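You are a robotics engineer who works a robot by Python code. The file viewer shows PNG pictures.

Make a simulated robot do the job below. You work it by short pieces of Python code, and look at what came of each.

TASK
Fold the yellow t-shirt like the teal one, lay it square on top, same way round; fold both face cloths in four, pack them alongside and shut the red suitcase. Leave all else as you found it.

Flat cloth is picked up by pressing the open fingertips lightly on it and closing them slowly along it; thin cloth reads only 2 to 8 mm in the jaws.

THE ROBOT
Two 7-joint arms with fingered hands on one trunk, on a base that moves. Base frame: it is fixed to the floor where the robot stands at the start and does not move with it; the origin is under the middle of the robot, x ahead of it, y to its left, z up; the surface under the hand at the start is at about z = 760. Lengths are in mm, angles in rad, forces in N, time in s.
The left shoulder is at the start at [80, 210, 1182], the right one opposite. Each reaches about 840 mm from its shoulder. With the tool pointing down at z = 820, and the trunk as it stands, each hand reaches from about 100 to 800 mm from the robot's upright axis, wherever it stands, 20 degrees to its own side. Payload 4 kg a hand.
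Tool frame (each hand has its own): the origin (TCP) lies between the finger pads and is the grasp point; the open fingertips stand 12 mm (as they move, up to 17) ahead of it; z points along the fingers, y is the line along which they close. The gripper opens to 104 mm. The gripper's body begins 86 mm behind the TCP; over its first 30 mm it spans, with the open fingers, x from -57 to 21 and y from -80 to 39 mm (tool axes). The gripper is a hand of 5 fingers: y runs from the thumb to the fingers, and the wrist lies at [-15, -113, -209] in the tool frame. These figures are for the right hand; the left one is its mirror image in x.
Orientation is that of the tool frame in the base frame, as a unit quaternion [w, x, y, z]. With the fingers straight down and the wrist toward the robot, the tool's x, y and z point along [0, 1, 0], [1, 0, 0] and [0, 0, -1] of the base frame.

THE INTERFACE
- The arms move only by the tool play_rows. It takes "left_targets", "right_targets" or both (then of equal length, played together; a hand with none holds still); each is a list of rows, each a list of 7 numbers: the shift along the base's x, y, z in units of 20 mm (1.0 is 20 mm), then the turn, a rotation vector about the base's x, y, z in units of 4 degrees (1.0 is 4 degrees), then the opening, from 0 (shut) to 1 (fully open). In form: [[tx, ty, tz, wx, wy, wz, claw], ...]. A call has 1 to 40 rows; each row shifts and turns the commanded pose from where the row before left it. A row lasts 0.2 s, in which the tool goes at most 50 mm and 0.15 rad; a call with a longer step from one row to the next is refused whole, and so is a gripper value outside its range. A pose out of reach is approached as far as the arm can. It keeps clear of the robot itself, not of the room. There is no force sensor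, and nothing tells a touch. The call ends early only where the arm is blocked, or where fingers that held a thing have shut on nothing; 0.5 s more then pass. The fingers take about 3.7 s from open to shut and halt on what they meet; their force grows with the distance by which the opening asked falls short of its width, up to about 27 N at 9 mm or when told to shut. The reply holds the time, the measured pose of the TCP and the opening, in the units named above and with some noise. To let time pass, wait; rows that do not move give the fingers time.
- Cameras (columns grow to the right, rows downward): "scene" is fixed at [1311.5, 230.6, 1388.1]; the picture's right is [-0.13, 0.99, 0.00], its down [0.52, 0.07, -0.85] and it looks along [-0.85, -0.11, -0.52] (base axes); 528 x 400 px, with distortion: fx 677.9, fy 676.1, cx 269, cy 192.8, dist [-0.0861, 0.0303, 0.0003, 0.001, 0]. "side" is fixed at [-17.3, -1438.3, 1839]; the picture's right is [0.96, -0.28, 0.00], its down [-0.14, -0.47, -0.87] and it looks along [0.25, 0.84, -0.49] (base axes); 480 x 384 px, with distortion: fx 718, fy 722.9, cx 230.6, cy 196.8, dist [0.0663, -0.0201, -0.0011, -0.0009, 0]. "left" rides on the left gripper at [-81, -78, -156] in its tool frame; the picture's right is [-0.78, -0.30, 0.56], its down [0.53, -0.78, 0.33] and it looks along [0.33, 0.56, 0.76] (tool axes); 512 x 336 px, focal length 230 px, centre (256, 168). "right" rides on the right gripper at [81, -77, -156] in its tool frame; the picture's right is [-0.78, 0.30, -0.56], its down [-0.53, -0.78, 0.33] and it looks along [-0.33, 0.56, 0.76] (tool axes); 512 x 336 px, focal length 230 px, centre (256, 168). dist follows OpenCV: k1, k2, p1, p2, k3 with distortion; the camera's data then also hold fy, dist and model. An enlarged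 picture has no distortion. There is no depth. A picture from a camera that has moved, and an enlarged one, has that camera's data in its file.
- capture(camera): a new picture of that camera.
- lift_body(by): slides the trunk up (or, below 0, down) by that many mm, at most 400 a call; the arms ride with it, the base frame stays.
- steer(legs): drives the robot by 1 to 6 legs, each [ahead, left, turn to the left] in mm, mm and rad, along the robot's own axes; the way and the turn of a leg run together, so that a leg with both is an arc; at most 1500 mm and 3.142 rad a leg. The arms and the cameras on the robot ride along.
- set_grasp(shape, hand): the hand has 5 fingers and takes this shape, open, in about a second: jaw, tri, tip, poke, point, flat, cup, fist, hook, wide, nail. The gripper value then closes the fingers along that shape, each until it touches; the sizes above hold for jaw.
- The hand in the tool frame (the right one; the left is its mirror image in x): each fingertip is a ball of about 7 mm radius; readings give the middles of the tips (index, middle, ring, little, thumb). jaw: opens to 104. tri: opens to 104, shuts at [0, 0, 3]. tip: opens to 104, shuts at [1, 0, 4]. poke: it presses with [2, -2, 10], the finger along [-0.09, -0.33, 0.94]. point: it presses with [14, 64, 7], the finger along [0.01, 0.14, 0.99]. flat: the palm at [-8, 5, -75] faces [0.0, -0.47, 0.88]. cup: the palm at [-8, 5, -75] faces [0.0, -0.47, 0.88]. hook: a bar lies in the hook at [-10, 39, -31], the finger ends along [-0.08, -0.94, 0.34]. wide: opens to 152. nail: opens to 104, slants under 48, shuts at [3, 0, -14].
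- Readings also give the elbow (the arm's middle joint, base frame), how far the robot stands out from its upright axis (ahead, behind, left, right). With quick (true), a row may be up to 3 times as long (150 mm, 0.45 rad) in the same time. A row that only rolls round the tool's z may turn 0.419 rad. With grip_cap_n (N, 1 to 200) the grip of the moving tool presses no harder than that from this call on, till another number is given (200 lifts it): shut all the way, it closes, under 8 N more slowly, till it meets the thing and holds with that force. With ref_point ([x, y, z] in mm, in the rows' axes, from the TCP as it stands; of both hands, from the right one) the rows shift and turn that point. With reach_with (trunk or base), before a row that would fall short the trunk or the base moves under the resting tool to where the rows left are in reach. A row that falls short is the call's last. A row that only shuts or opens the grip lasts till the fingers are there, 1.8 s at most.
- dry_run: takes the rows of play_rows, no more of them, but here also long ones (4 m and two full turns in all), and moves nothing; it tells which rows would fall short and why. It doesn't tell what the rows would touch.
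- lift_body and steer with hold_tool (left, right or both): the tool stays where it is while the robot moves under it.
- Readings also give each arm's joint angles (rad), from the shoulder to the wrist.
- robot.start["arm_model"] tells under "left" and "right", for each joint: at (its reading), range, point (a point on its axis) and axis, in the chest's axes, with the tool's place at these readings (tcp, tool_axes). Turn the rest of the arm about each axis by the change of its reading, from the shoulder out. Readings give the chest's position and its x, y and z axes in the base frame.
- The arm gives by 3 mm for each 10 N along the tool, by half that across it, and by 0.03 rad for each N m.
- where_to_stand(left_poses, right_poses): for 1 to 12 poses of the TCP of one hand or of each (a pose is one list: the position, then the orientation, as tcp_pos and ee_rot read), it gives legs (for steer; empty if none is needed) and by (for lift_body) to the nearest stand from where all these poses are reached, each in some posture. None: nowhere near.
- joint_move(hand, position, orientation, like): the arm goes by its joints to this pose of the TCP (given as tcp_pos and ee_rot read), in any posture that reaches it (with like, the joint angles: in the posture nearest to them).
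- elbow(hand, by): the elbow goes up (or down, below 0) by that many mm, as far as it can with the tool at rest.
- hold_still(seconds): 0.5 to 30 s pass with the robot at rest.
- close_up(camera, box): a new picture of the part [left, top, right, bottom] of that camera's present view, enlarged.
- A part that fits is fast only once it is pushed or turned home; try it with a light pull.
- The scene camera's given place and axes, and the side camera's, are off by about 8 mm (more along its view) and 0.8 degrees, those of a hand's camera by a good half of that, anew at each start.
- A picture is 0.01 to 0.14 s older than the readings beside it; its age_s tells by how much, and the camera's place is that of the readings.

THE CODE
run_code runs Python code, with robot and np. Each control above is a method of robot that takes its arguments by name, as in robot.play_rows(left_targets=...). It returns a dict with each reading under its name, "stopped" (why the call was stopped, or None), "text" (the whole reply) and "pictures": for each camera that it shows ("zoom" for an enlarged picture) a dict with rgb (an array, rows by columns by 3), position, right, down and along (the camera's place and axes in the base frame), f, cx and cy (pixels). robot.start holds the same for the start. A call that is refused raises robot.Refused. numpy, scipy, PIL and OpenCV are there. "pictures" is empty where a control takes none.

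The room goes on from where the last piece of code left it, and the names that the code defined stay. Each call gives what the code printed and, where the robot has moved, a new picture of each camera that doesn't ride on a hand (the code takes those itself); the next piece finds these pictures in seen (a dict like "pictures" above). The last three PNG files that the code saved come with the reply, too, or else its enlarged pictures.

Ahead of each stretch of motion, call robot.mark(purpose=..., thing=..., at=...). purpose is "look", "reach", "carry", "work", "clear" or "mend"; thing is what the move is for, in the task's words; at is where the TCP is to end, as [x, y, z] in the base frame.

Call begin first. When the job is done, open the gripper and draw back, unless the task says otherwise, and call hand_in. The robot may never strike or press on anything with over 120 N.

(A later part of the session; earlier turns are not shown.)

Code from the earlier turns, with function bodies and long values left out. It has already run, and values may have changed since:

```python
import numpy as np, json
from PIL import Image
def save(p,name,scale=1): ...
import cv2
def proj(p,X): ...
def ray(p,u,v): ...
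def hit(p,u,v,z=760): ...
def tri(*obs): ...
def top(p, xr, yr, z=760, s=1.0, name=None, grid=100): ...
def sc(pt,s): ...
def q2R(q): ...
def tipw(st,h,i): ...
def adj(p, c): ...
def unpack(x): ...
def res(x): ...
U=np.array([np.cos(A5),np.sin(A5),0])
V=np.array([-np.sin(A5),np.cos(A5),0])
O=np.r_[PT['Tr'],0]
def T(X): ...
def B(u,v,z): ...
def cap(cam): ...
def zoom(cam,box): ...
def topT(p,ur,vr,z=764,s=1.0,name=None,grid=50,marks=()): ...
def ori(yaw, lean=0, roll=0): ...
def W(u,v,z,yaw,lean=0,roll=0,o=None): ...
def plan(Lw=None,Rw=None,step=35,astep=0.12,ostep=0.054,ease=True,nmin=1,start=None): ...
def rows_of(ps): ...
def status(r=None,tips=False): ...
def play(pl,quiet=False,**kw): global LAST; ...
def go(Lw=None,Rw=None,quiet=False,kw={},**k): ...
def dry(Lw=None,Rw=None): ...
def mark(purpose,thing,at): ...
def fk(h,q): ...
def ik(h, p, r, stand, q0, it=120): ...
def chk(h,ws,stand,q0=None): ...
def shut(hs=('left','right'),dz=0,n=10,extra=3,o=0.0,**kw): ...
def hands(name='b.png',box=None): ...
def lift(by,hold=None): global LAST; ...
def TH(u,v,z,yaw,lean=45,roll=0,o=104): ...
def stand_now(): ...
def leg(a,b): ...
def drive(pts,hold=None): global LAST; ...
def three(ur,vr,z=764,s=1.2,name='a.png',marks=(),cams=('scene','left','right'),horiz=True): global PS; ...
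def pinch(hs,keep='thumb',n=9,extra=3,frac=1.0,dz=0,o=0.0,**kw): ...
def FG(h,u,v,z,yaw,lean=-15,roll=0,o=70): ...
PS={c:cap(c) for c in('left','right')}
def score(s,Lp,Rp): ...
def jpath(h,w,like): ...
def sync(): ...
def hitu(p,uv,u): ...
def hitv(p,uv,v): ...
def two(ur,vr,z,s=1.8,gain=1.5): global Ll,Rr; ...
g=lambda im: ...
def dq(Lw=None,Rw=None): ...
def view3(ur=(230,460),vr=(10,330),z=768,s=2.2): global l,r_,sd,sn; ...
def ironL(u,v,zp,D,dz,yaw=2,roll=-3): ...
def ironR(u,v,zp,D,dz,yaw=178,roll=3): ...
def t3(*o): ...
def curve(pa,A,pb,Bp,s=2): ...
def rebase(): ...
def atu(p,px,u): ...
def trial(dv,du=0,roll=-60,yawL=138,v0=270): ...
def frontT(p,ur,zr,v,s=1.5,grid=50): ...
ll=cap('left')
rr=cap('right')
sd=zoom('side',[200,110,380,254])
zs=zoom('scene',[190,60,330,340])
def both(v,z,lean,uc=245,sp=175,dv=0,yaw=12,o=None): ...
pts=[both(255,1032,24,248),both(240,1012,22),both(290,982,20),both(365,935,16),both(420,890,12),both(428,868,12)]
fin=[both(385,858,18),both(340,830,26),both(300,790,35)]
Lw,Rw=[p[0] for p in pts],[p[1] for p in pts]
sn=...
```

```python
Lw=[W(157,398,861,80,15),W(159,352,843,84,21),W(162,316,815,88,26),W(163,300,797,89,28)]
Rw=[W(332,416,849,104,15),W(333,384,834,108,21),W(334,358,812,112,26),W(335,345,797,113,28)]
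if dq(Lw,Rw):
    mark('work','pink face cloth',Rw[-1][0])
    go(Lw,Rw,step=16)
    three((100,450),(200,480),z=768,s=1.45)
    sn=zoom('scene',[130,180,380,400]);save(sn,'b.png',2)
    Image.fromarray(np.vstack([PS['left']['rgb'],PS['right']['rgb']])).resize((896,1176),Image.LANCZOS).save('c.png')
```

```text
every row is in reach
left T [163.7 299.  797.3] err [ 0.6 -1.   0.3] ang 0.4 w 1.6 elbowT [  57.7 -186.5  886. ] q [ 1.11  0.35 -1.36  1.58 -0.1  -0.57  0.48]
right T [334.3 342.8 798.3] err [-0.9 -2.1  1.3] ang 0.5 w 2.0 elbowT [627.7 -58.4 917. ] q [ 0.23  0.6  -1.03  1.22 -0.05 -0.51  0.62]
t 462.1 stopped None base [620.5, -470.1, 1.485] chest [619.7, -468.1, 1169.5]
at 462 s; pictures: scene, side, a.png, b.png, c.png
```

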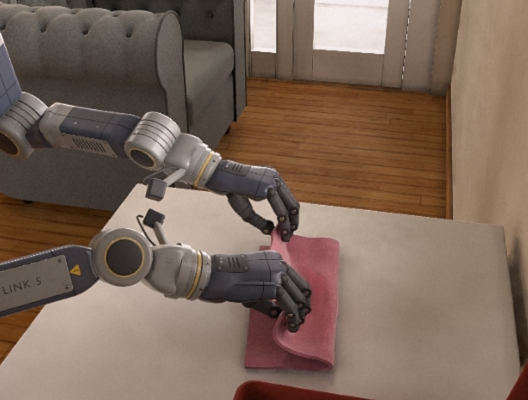

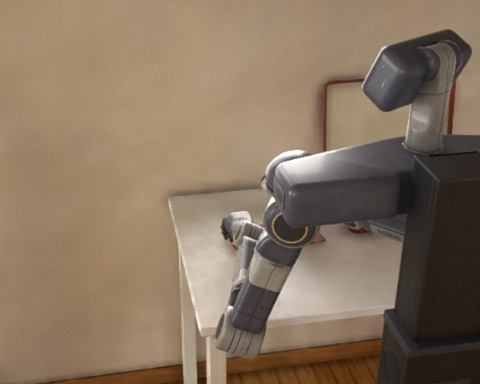

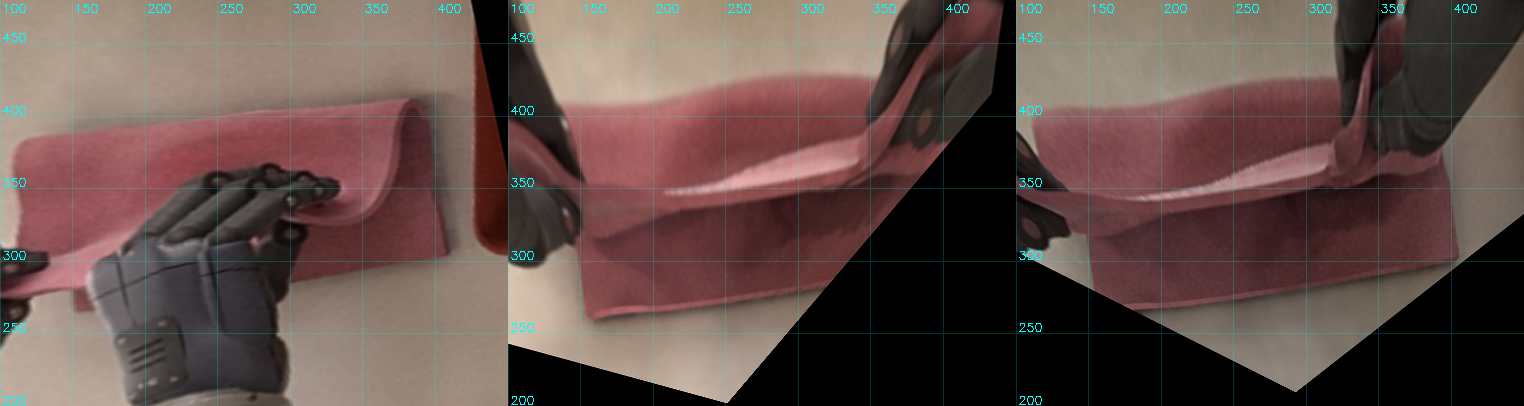

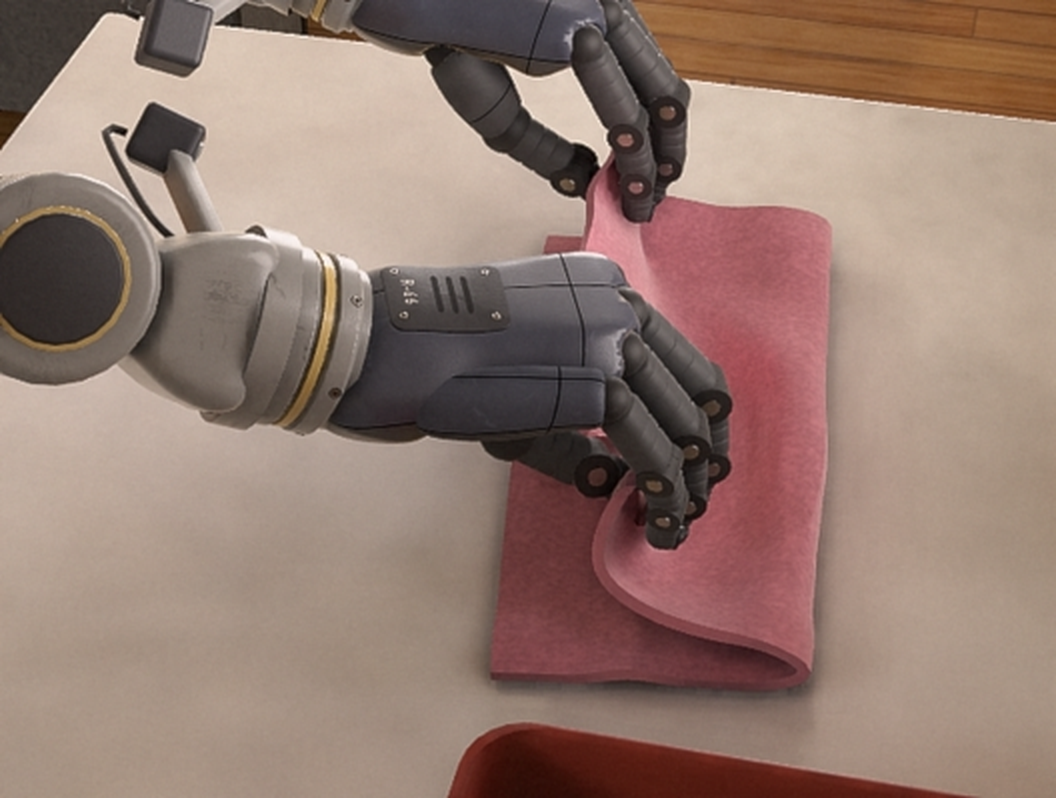

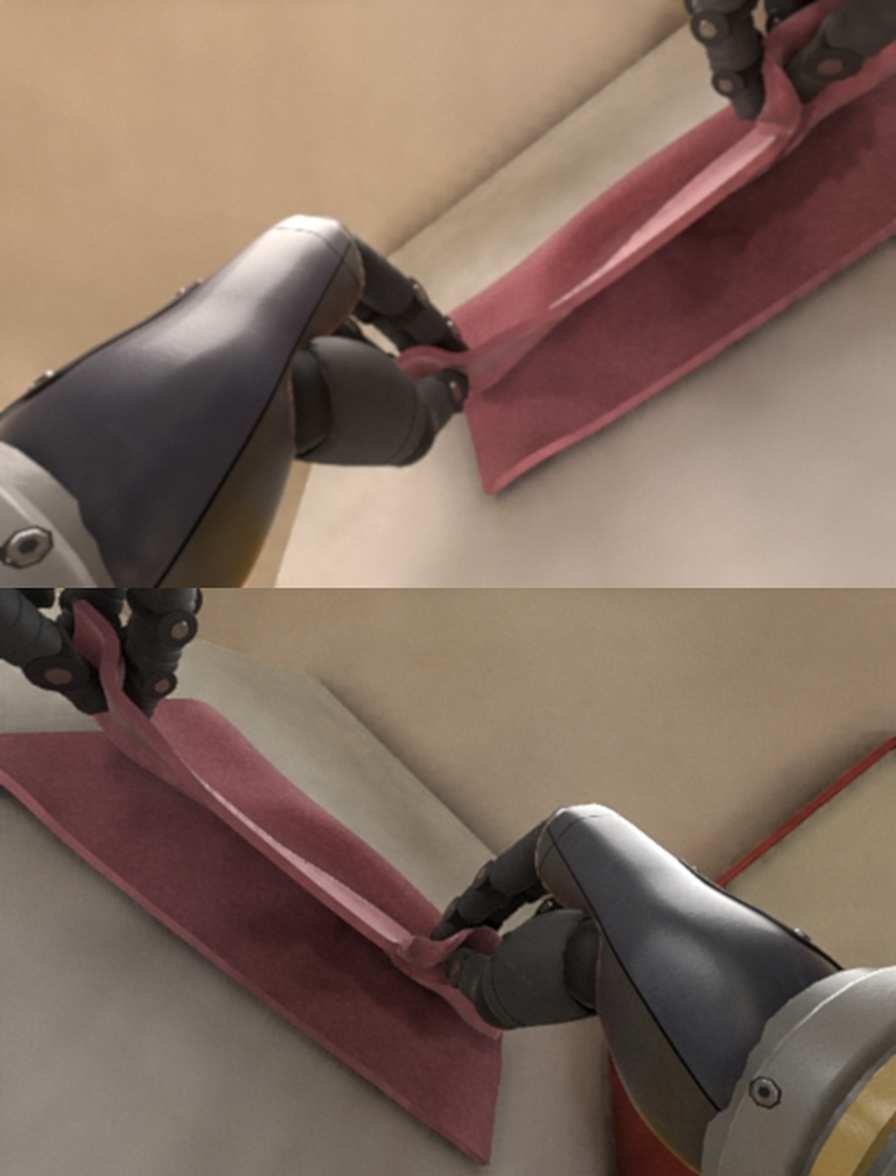

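```python
Lw=[W(164,294,791,89,33),W(165,289,785,89,37)]
Rw=[W(334,350,791,113,33),W(333,353,785,113,37)]
def thumbpos(w,o=0): return T(w[0]+w[1].apply([0,-(o/2+4),2.3]))
tl,tr=thumbpos(Lw[-1]),thumbpos(Rw[-1]);print(tl,tr)
Lo=[TH(tl[0],tl[1]-4,tl[2]-2,89,37,0,40),TH(tl[0],tl[1]-42,tl[2]-3,89,30,0,44),TH(tl[0],tl[1]-60,815,85,10,0,50)]
Ro=[TH(tr[0]+2,tr[1]-4,tr[2]-2,113,37,0,40),TH(tr[0]+12,tr[1]-72,tr[2]-3,113,30,0,44),TH(tr[0]+16,tr[1]-95,815,110,10,0,50)]
if dq(Lw+Lo,Rw+Ro):
    go(Lw,Rw,step=6)
    sn=zoom('scene',[130,180,380,400]);save(sn,'c.png',2)
    print(T(hit(sn,0,0)))
    Image.fromarray(topT(sn,(100,450),(200,480),z=768,s=2)).save('a.png')
```

```text
[165.  287.2 780.8] [333.7 351.3 780.8]
every row is in reach
left T [165.5 288.9 785.5] err [ 0.5 -0.2  0.5] ang 0.1 w 1.6 elbowT [ 113.5 -227.8  872. ] q [ 1.46  0.13 -1.57  1.55 -0.19 -0.27  0.34]
right T [332.1 350.4 786. ] err [-1.1 -2.5  1. ] ang 0.7 w 2.0 elbowT [605.2 -88.4 897. ] q [ 0.14  0.48 -0.83  1.13 -0.4  -0.26  0.78]
t 463.5 stopped None base [620.5, -470.1, 1.485] chest [619.7, -468.4, 1169.5]
[ -0.  -59.7 760. ]
at 464 s; pictures: scene, side, c.png, a.png
```

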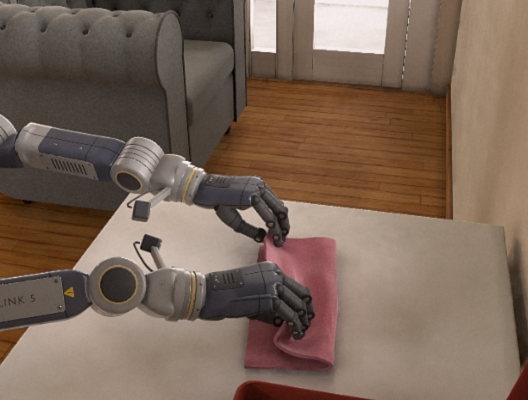

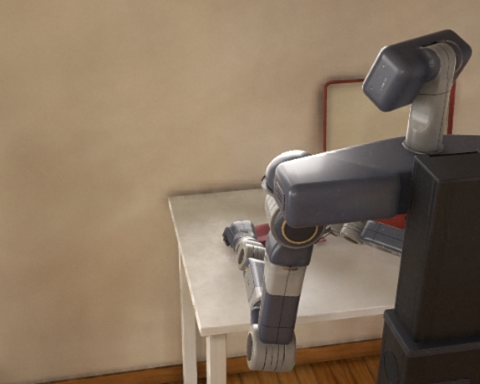

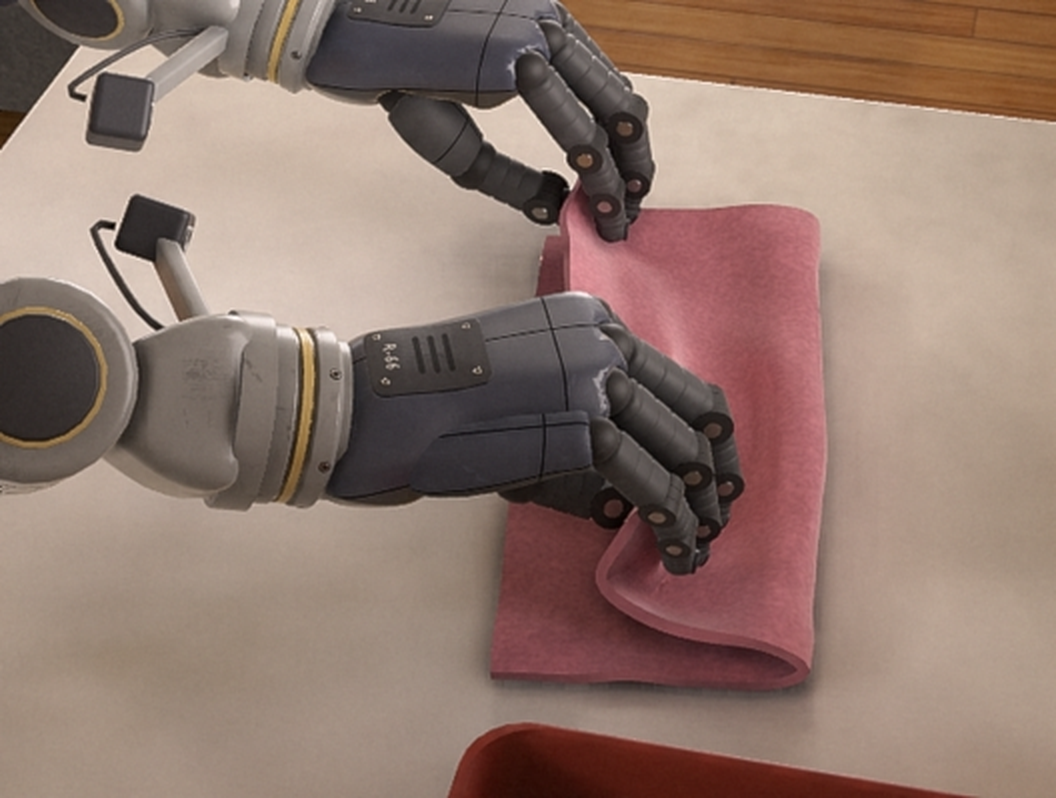

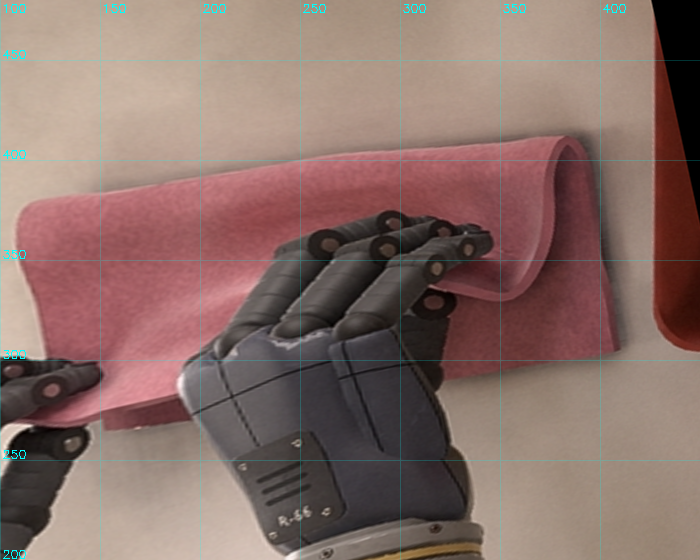

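```python
Lw=[W(163,315,815,88,30),W(161,350,843,88,22),W(160,372,850,88,18)]
Rw=[W(331,378,808,113,30),W(327,418,828,112,22),W(325,440,830,112,18)]
pl=plan(Lw,Rw,step=16);print(np.round([np.linalg.norm(a[0]-b[0]) for a,b in zip(pl['left'],pl['right'])]))
if dq(Lw,Rw):
    mark('work','pink face cloth',Rw[-1][0])
    play(pl)
    sn=zoom('scene',[150,180,400,400]);save(sn,'c.png',2)
    three((100,450),(200,480),z=768,s=1.45)
```

```text
[180. 180. 180. 180. 180. 180. 180. 180. 180. 180.]
every row is in reach
left T [160.9 371.5 850.6] err [ 0.8 -0.6  0.6] ang 0.2 w 1.6 elbowT [  5.  -65.7 954. ] q [ 0.7   0.79 -1.15  1.38  0.29 -0.85  0.53]
right T [324.2 438.1 831.5] err [-1.  -1.9  1.5] ang 0.7 w 2.0 elbowT [ 590.6   44.8 1015. ] q [-0.    1.06 -1.07  0.7   0.53 -0.55  0.43]
t 465.8 stopped None base [620.5, -470.1, 1.485] chest [619.5, -467.0, 1169.9]
at 466 s; pictures: scene, side, c.png, a.png
```

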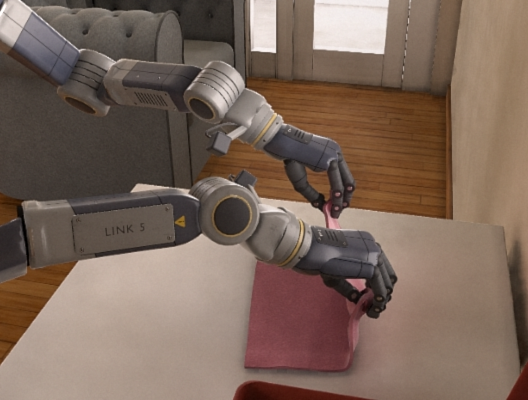

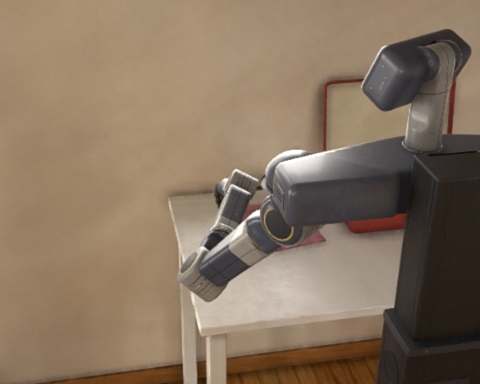

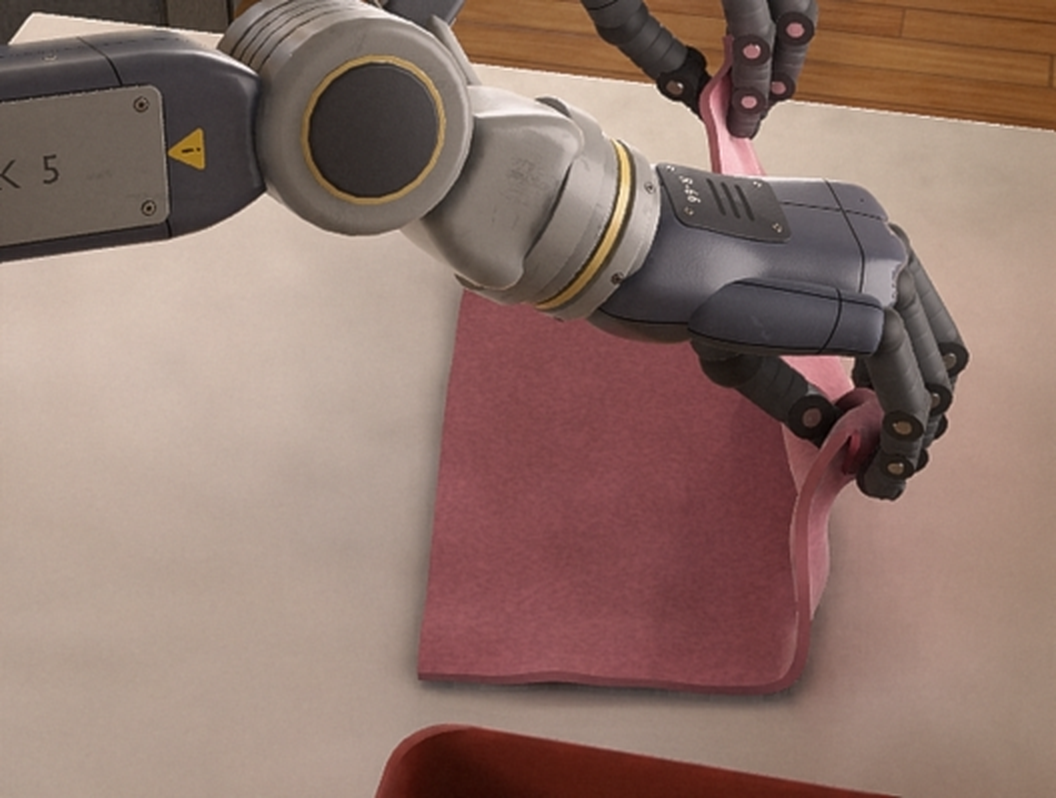

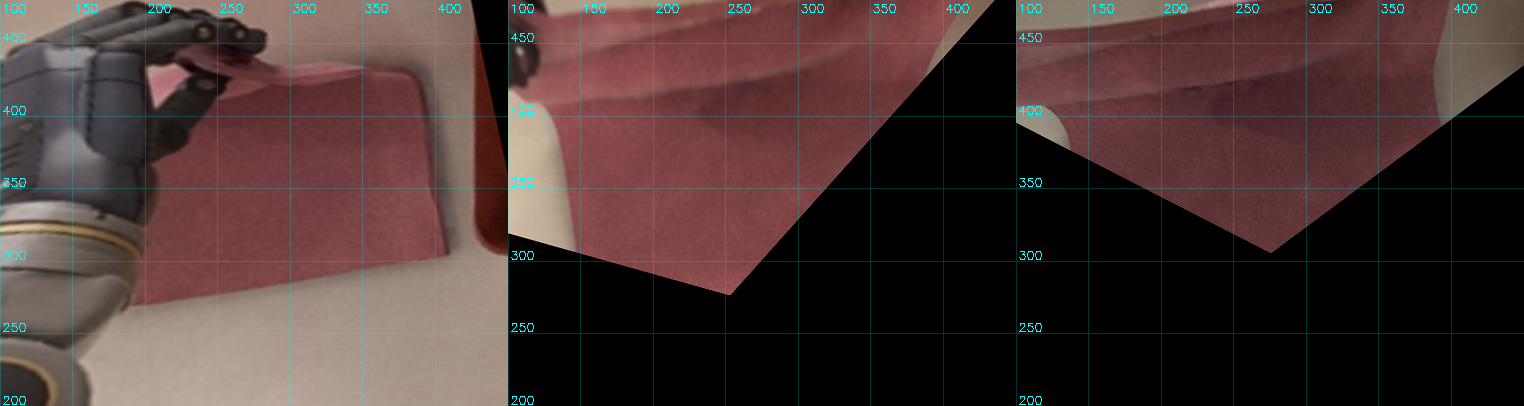

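```python
Lw=[W(161,345,835,88,24),W(163,318,810,88,31),W(165,302,786,89,37)]
Rw=[W(327,412,820,112,24),W(330,385,803,113,31),W(333,366,786,113,37)]
if dq(Lw,Rw):
    go(Lw,Rw,step=12)
    sn=zoom('scene',[150,180,400,400]);save(sn,'c.png',2)
    three((100,450),(200,480),z=768,s=1.45)
```

```text
every row is in reach
left T [166.  302.2 787.1] err [1.  0.1 1.1] ang 0.3 w 1.6 elbowT [ 104.2 -213.6  873. ] q [ 1.2   0.17 -1.34  1.51 -0.23 -0.27  0.41]
right T [333.  363.9 786.8] err [-0.2 -2.   0.8] ang 0.8 w 2.0 elbowT [607.  -74.2 904. ] q [ 0.13  0.53 -0.84  1.07 -0.4  -0.24  0.82]
t 468.3 stopped None base [620.5, -470.1, 1.485] chest [619.8, -468.2, 1169.7]
at 468 s; pictures: scene, side, c.png, a.png
```

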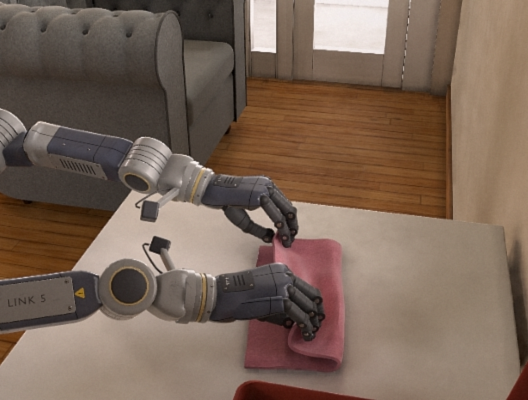

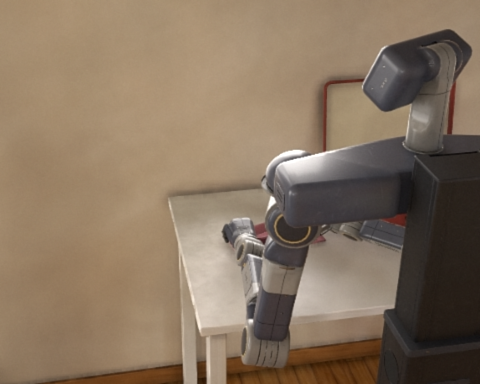

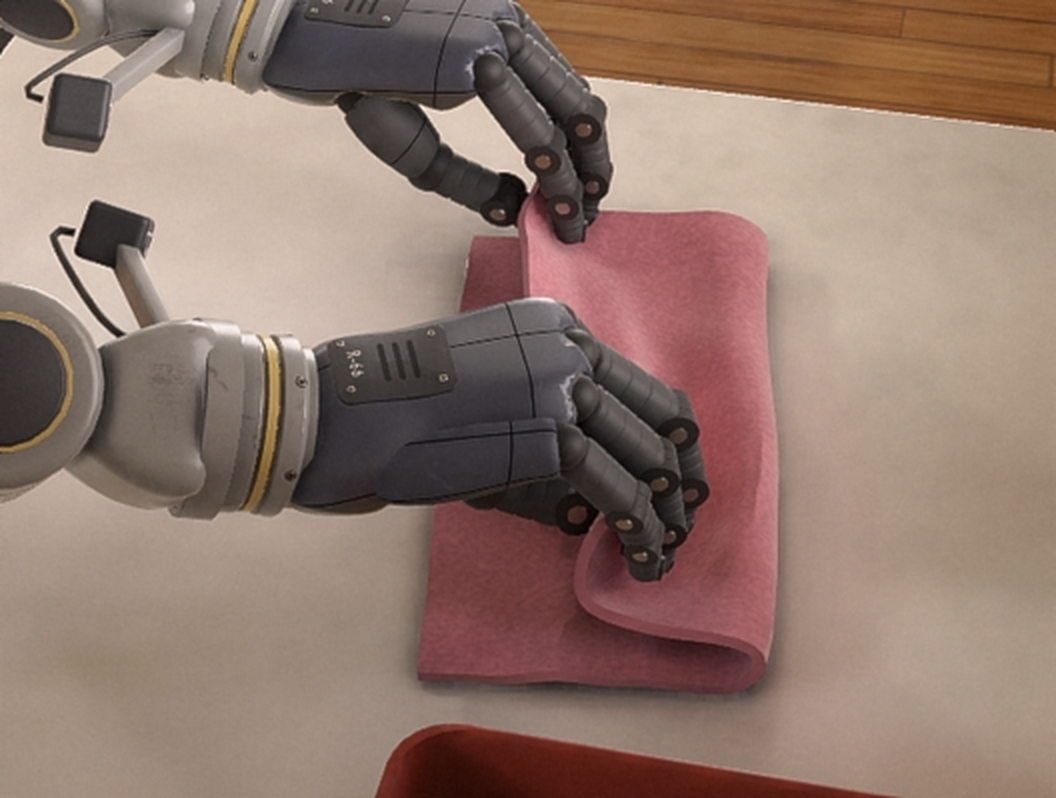

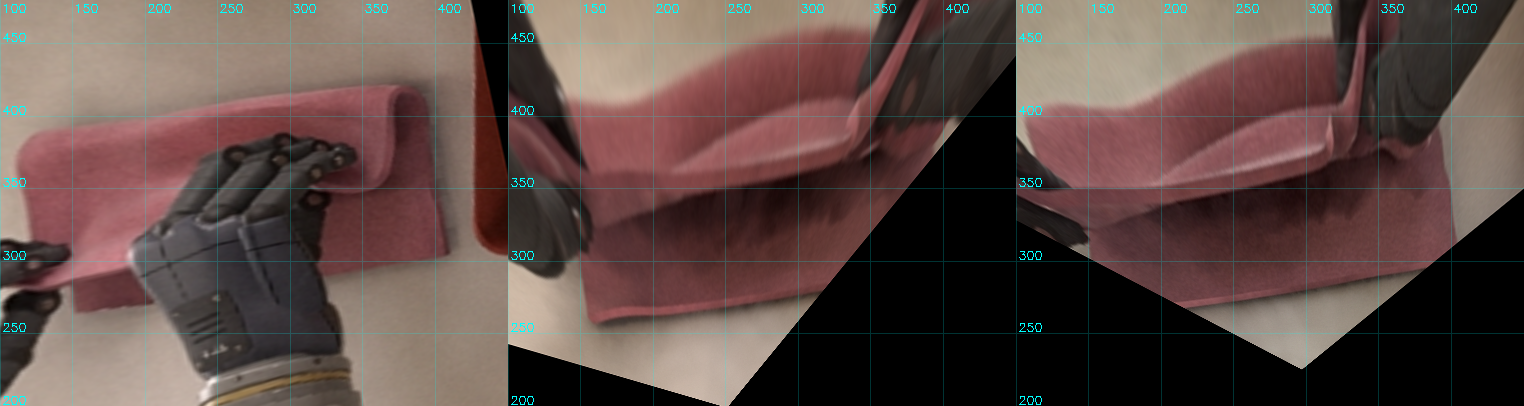

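```python
tl,tr=thumbpos(Lw[-1]),thumbpos(Rw[-1])
Lo=[TH(tl[0],tl[1]-4,tl[2]-2,89,37,0,34),TH(tl[0],tl[1]-40,tl[2]-3,89,28,0,36),TH(tl[0],tl[1]-70,tl[2]+5,87,15,0,40),W(140,215,850,80,0,0,50)]
Ro=[TH(tr[0]+2,tr[1]-4,tr[2]-2,113,37,0,34),TH(tr[0]+10,tr[1]-50,tr[2]-3,113,28,0,36),TH(tr[0]+18,tr[1]-95,tr[2]+3,112,18,0,40),W(350,270,850,112,0,0,50)]
if dq(Lo,Ro):
    mark('clear','pink face cloth',Ro[-1][0])
    go(Lo,Ro,step=18)
    sn=zoom('scene',[150,180,400,400]);save(sn,'c.png',2)
    three((100,450),(200,480),z=768,s=1.45)
```

```text
every row is in reach
left T [139.  214.  850.7] err [-1.1 -0.9  0.7] ang 0.3 w 49.6 elbowT [ -24.5 -141.5  939. ] q [ 1.09  0.71 -1.3   1.82  0.57 -1.31  0.26]
right T [351.6 269.2 851.4] err [ 1.5 -0.9  1.4] ang 0.4 w 49.2 elbowT [641.5   2.1 970. ] q [ 0.23  0.87 -1.08  1.42  0.46 -1.27  0.52]
t 472.6 stopped None base [620.5, -470.1, 1.485] chest [619.4, -467.8, 1170.1]
at 473 s; pictures: scene, side, c.png, a.png
```

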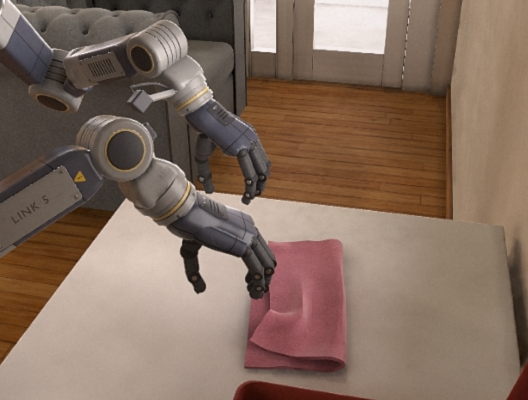

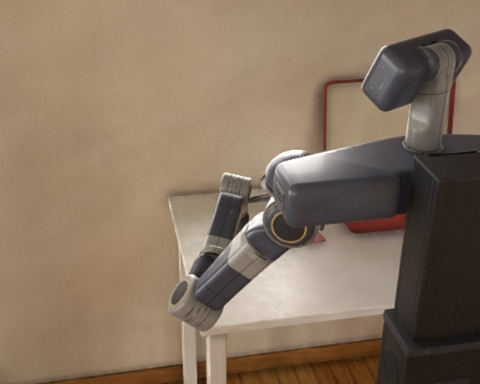

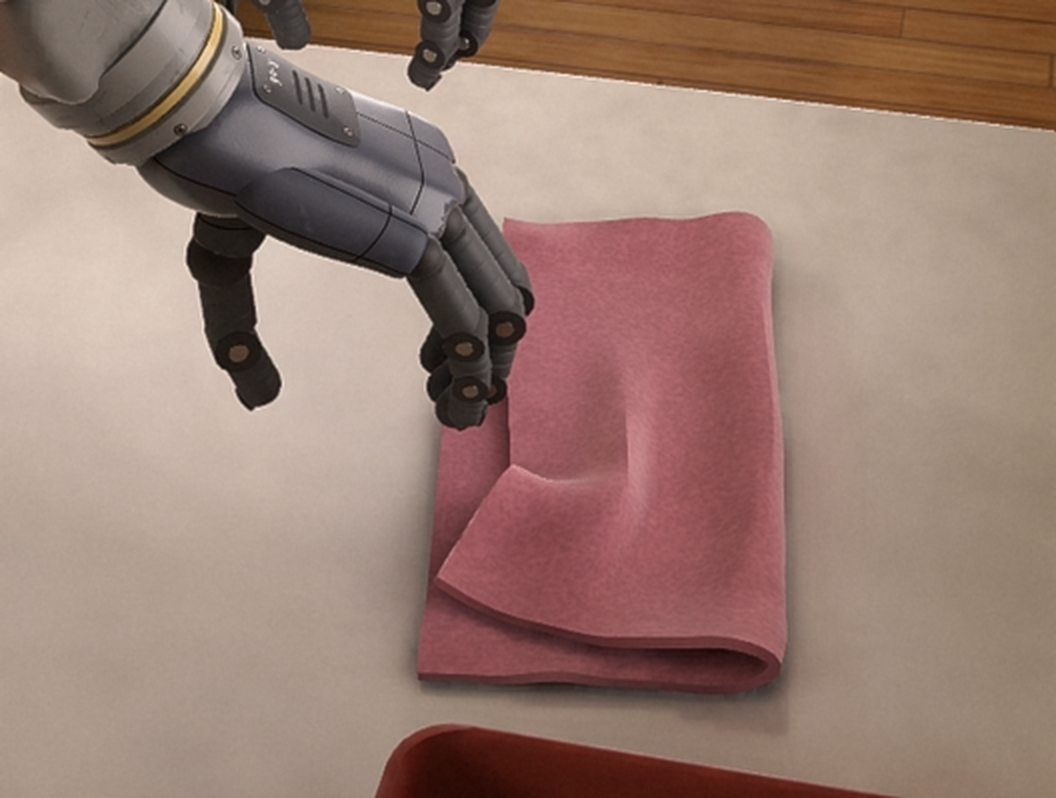

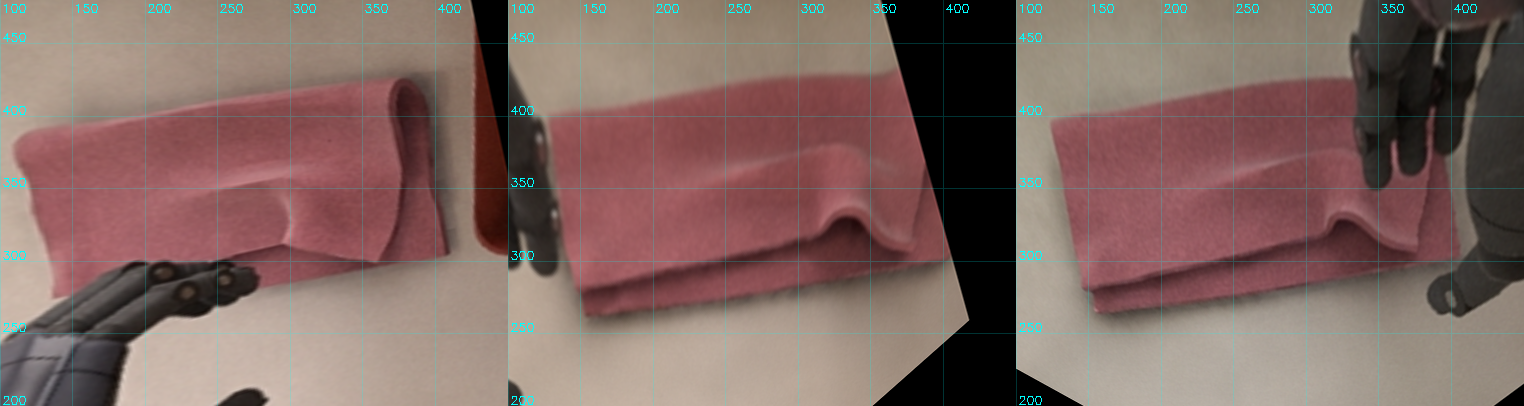

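```python
Rw=[FG('right',326,318,815,104,-6,3,50),FG('right',326,322,792,100,-6,3,50),FG('right',331,323,772,100,-6,3,50)]
Lw=[W(125,185,862,75),W(110,155,872,70),W(100,135,880,66)]
R2=[FG('right',333,323,790,102,-6,2,50),W(330,300,835,125,0,0,58)]
if dq(Lw+[Lw[-1]]*2,Rw+R2):
    mark('work','pink face cloth',Rw[-1][0])
    go(Lw,Rw,step=16)
    go(None,R2,step=25)
    sn=zoom('scene',[150,180,400,400]);save(sn,'c.png',2)
    three((100,450),(200,480),z=768,s=1.45)
for st in[(540,-196,105,1170),(520,-196,105,1170)]:
    print(st);chk('right',[W(330,360,835,150),W(268,345,800,188),W(268,345,773,188),W(290,330,905,180),W(500,240,925,120),W(800,240,925,90),W(800,445,800,90,-27)],st)
```

```text
every row is in reach
left T [ 99.2 134.5 879.9] err [-0.9 -0.4 -0.1] ang 0.2 w 49.6 elbowT [ -38.3 -214.   939. ] q [ 1.48  0.71 -1.35  2.03  0.89 -1.41 -0.14]
right T [330.2 289.9 781.6] err [ 1.3 -0.5  1.8] ang 0.2 w 49.2 elbowT [600.8   8.5 968. ] q [ 0.04  0.87 -1.02  1.1   0.4  -1.17  0.72]
t 475.3 stopped None base [620.5, -470.1, 1.485] chest [618.8, -468.3, 1170.2]
left T [ 99.6 134.7 880.2] err [-0.5 -0.2  0.2] ang 0.2 w 49.6 elbowT [ -38.4 -213.   939. ] q [ 1.48  0.71 -1.35  2.03  0.89 -1.41 -0.14]
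right T [331.9 299.7 835.8] err [ 1.8 -0.5  0.8] ang 0.3 w 56.4 elbowT [629.1  17.  984. ] q [ 0.16  0.93 -1.04  1.2   0.66 -1.1   0.2 ]
t 477.3 stopped None base [620.5, -470.1, 1.485] chest [619.1, -468.0, 1170.0]
(540, -196, 105, 1170)
  right [330. 360. 835.] err 0 0 lim 0.52 q [ 0.09  0.99 -1.04  1.07  0.81 -1.04 -0.01] elbow [698. 178. 996.]
  right [268. 345. 800.] err 0 0 lim 0.75 q [-0.26  1.18 -0.9   0.35  1.4  -1.06 -1.11] elbow [ 602.  178. 1044.]
  right [268. 345. 773.] err 0 0 lim 0.85 q [-0.31  1.17 -0.86  0.23  1.43 -1.01 -1.21] elbow [ 589.  170. 1042.]
  right [290. 330. 905.] err 0 0 lim 0.60 q [-0.03  1.2  -0.98  0.89  1.26 -1.2  -0.6 ] elbow [ 660.  202. 1050.]
  right [500. 240. 925.] err 0 0 lim 0.72 q [ 0.7   1.25 -1.54  2.09  0.73 -1.44  1.08] elbow [ 863.  183. 1075.]
  right [800. 240. 925.] err 0 0 lim 0.96 q [ 1.79  1.75 -1.84  2.27  0.96 -0.82  1.03] elbow [1019.  -74. 1228.]
  right [800. 445. 800.] err 0 0 lim 0.61 q [ 0.88  1.29 -1.56  0.85  1.3  -1.23  0.26] elbow [ 907.  157. 1086.]
(520, -196, 105, 1170)
  right [330. 360. 835.] err 0 0 lim 0.53 q [ 0.15  0.96 -1.04  1.14  0.81 -1.06 -0.03] elbow [695. 174. 990.]
  right [268. 345. 800.] err 0 0 lim 0.64 q [-0.17  1.13 -0.94  0.49  1.38 -1.08 -1.06] elbow [ 608.  183. 1032.]
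  right [268. 345. 773.] err 0 0 lim 0.71 q [-0.21  1.11 -0.92  0.4   1.4  -1.03 -1.14] elbow [ 599.  176. 1027.]
  right [290. 330. 905.] err 0 0 lim 0.61 q [ 0.04  1.17 -1.    0.97  1.26 -1.22 -0.59] elbow [ 659.  203. 1044.]
  right [500. 240. 925.] err 0 0 lim 0.71 q [ 0.79  1.23 -1.55  2.13  0.74 -1.43  1.03] elbow [ 863.  168. 1070.]
  right [800. 240. 925.] err 0 0 lim 0.98 q [ 1.83  1.83 -1.89  2.24  1.01 -0.7   0.98] elbow [ 992.  -85. 1253.]
  right [800. 445. 800.] err 0 0 lim 0.61 q [ 0.9   1.29 -1.56  0.82  1.32 -1.22  0.21] elbow [ 893.  153. 1088.]
at 477 s; pictures: scene, side, c.png, a.png
```

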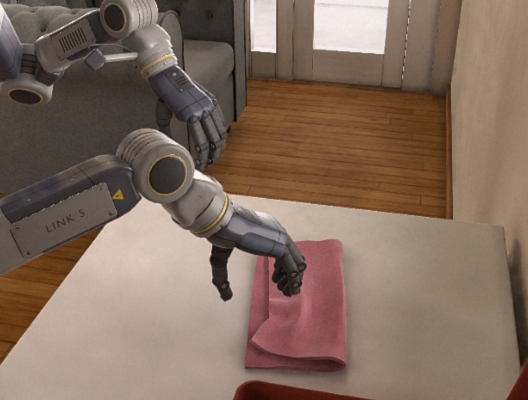

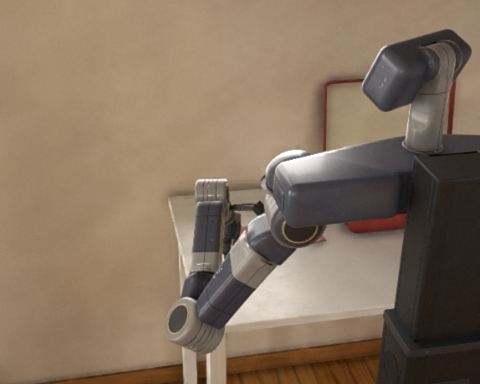

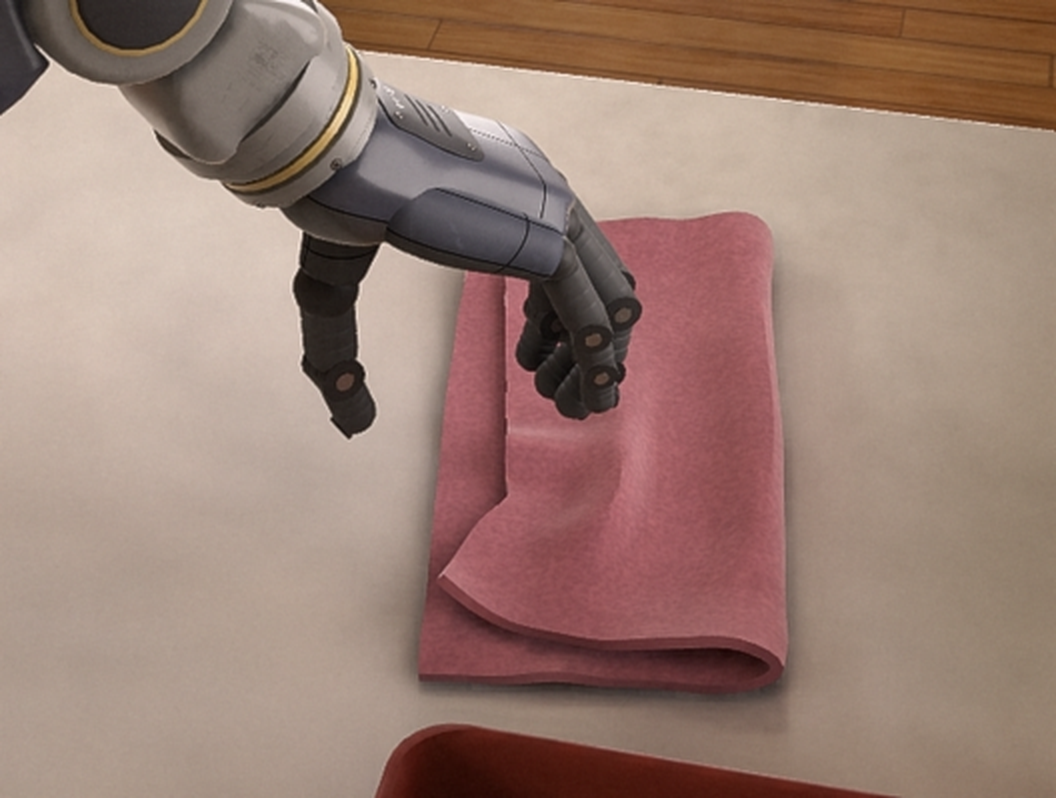

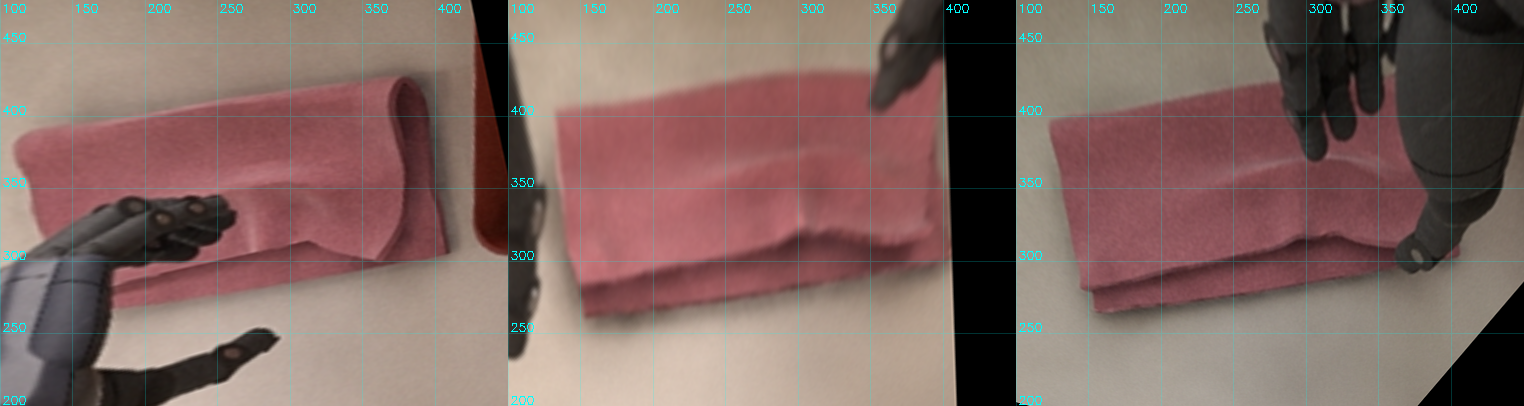

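```python
mark('reach','pink face cloth',B(269,348,773))
drive([(525,-196,105)]);rebase()
Rw=[W(300,355,825,165,0,1,60),W(270,348,798,188,1,2,60)]
R2=[W(269,348,773.5,188,1,2,60),W(280,340,900,182),W(420,260,925,140),W(640,240,925,105),W(800,245,925,90,-3)]
Rin=[W(801,300,905,90,-6),W(801,350,888,90,-10),W(801,400,862,90,-15),W(801,436,826,90,-22),W(801,444,812,90,-27)]
if dq(None,Rw+R2+Rin):
    go(None,Rw,step=30)
    sn=zoom('scene',[150,180,400,400]);save(sn,'c.png',2)
    three((100,450),(200,480),z=768,s=1.45,marks=[(269,348)])
```

```text
[[  73.62 -172.11    0.26]]
stand [ 520.6 -199.1  105.2]
left T [152.6 145.5 880.1] err [-1.2  2.2  0.1] ang 0.3 w 49.6 elbowT [ 109.4 -227.2  939. ] q [ 1.47  0.71 -1.35  2.03  0.89 -1.41 -0.14]
right T [333.4 365.5 835.3] err [0.7 2.8 0.3] ang 0.3 w 56.6 elbowT [694.  170.3 984. ] q [ 0.16  0.93 -1.04  1.2   0.66 -1.1   0.2 ]
t 479.3 stopped None base [784.0, -391.9, 1.749] chest [781.9, -387.2, 1170.0]
every row is in reach
left T [151.9 144.5 880.2] err [-0.8 -0.9  0.2] ang 0.4 w 49.6 elbowT [ 110.5 -228.1  939. ] q [ 1.48  0.71 -1.35  2.03  0.89 -1.41 -0.14]
right T [269.  347.4 798.1] err [-1.1 -0.5  0.1] ang 0.3 w 57.6 elbowT [ 604.7  181.5 1028. ] q [-0.16  1.12 -0.86  0.47  1.36 -1.12 -1.1 ]
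t 481.5 stopped None base [784.1, -391.9, 1.749] chest [780.9, -387.8, 1170.0]
at 481 s; pictures: scene, side, c.png, a.png
```

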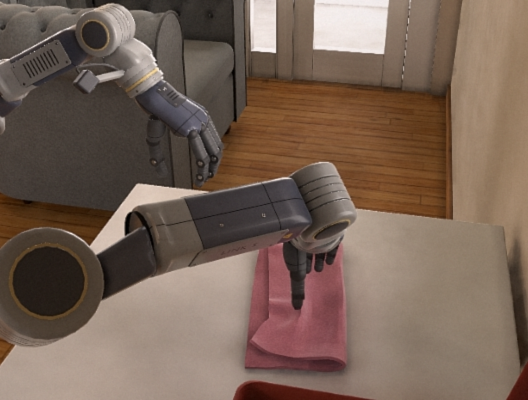

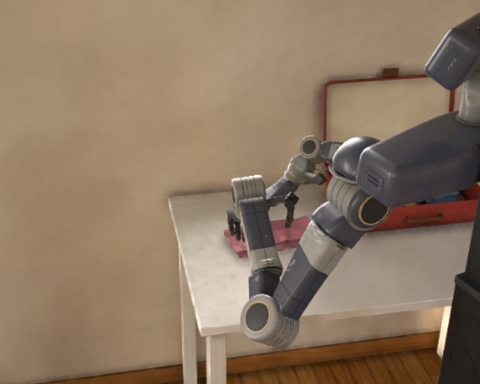

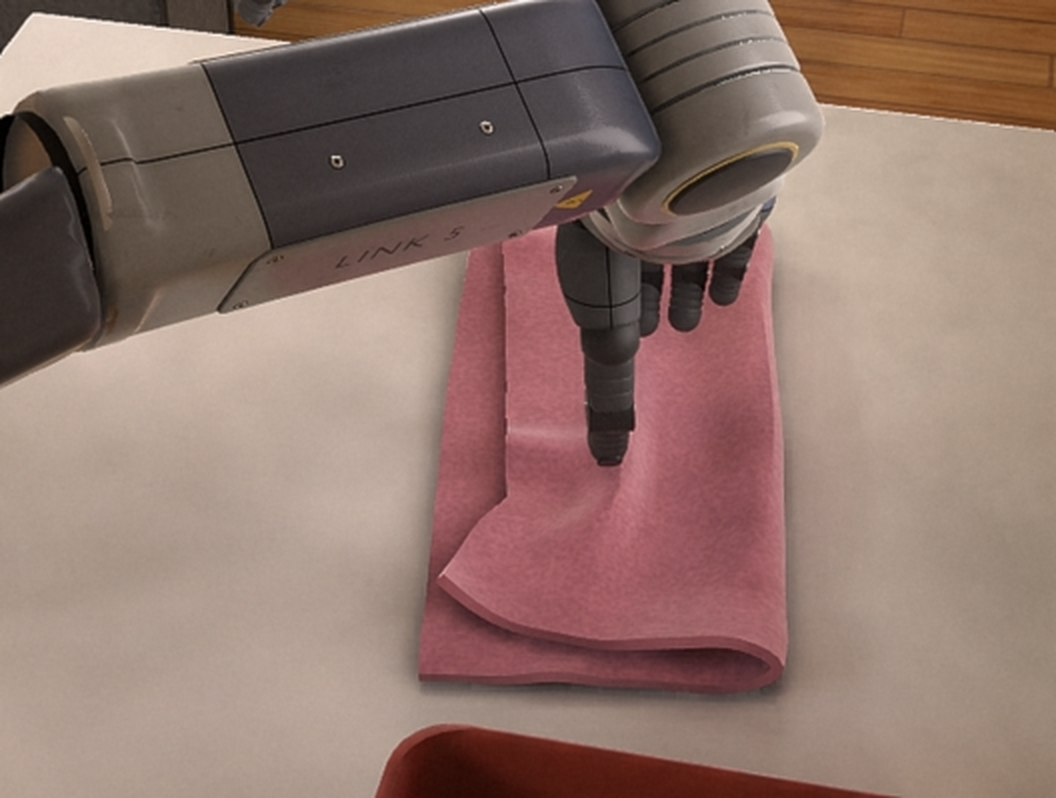

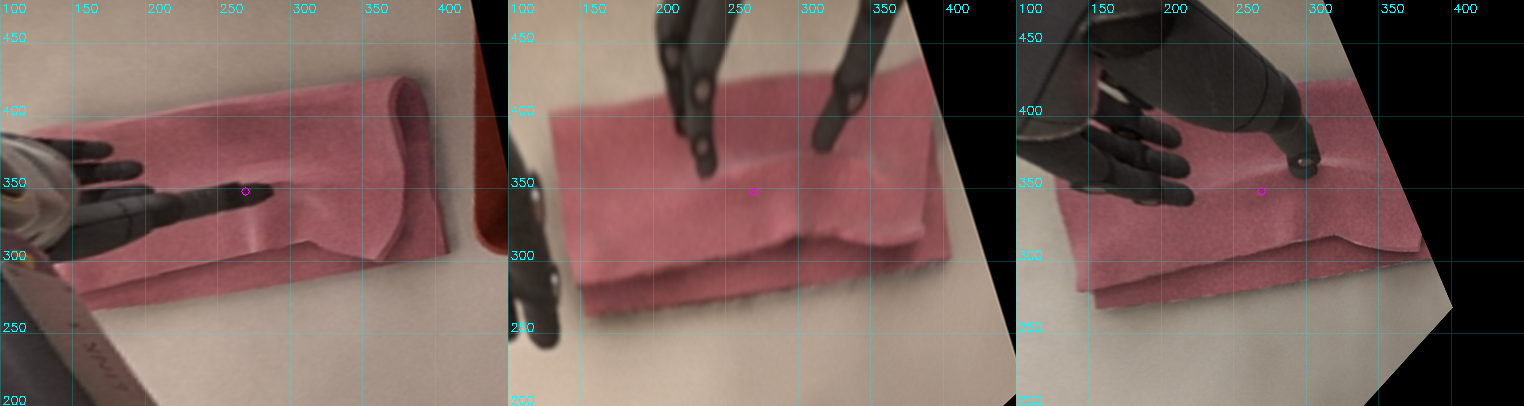

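```python
mark('work','pink face cloth',B(271,348,773.5))
go(None,[W(271,348,773.5,188,1,2,60)],step=10)
status(tips=True)
pinch(['right'],keep=None,n=12,extra=4)
status(tips=True)
sn=zoom('scene',[150,180,400,400]);save(sn,'c.png',2)
ll=zoom('left',[200,0,512,205]);save(ll,'a.png',2)
```

```text
left T [151.9 144.2 880.2] err [-0.8 -1.2  0.2] ang 0.4 w 49.6 elbowT [ 110.5 -228.1  939. ] q [ 1.48  0.71 -1.35  2.03  0.89 -1.41 -0.14]
right T [269.3 347.6 777.3] err [-1.8 -0.2  3.8] ang 0.4 w 59.2 elbowT [ 597.2  175.9 1025. ] q [-0.2   1.11 -0.83  0.39  1.37 -1.08 -1.17]
t 482.9 stopped None base [784.2, -391.9, 1.749] chest [781.2, -388.7, 1170.1]
left T [151.9 144.2 880.2] err [-0.8 -1.2  0.2] ang 0.4 w 49.6 elbowT [ 110.5 -228.1  939. ] q [ 1.48  0.71 -1.35  2.03  0.89 -1.41 -0.14]
   tips [[-6.7, 31.4, 4.2], [11.2, 33.1, 3.8], [28.0, 31.9, 0.0], [43.3, 34.9, -11.8], [1.0, -32.9, 3.0]] z [869.1, 869.5, 873.2, 885.0, 870.1]
right T [269.3 347.6 777.3] err [-1.8 -0.2  3.8] ang 0.4 w 59.2 elbowT [ 597.2  175.9 1025. ] q [-0.2   1.11 -0.83  0.39  1.37 -1.08 -1.17]
   tips [[6.2, 35.3, 3.9], [-11.0, 37.0, 3.6], [-28.7, 37.6, -0.4], [-42.0, 39.0, -12.1], [0.2, -37.6, 2.8]] z [767.3, 767.1, 770.5, 781.8, 766.8]
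t 482.9 stopped None base [784.2, -391.9, 1.749] chest [781.2, -388.7, 1170.1]
left T [151.9 144.4 880.3] err [-0.8 -1.   0.3] ang 0.4 w 49.6 elbowT [ 110.4 -227.1  939. ] q [ 1.48  0.71 -1.35  2.03  0.89 -1.41 -0.14]
   tips [[-6.7, 31.4, 4.2], [11.2, 33.1, 3.8], [28.0, 31.9, 0.0], [43.3, 34.9, -11.8], [1.0, -32.9, 3.0]] z [869.2, 869.6, 873.3, 885.1, 870.2]
right T [268.8 348.2 777. ] err [-2.2  0.4  3.5] ang 0.4 w 12.6 elbowT [ 597.2  175.9 1024. ] q [-0.19  1.11 -0.83  0.39  1.37 -1.08 -1.17]
   tips [[6.9, 14.3, 4.6], [-10.9, 13.7, 3.9], [-27.7, 10.7, 0.5], [-44.0, 10.8, -12.0], [2.2, -5.1, -0.3]] z [765.9, 766.1, 768.9, 780.8, 770.3]
t 487.2 stopped None base [784.2, -391.9, 1.749] chest [781.0, -388.2, 1170.0]
at 487 s; pictures: scene, side, c.png, a.png
```

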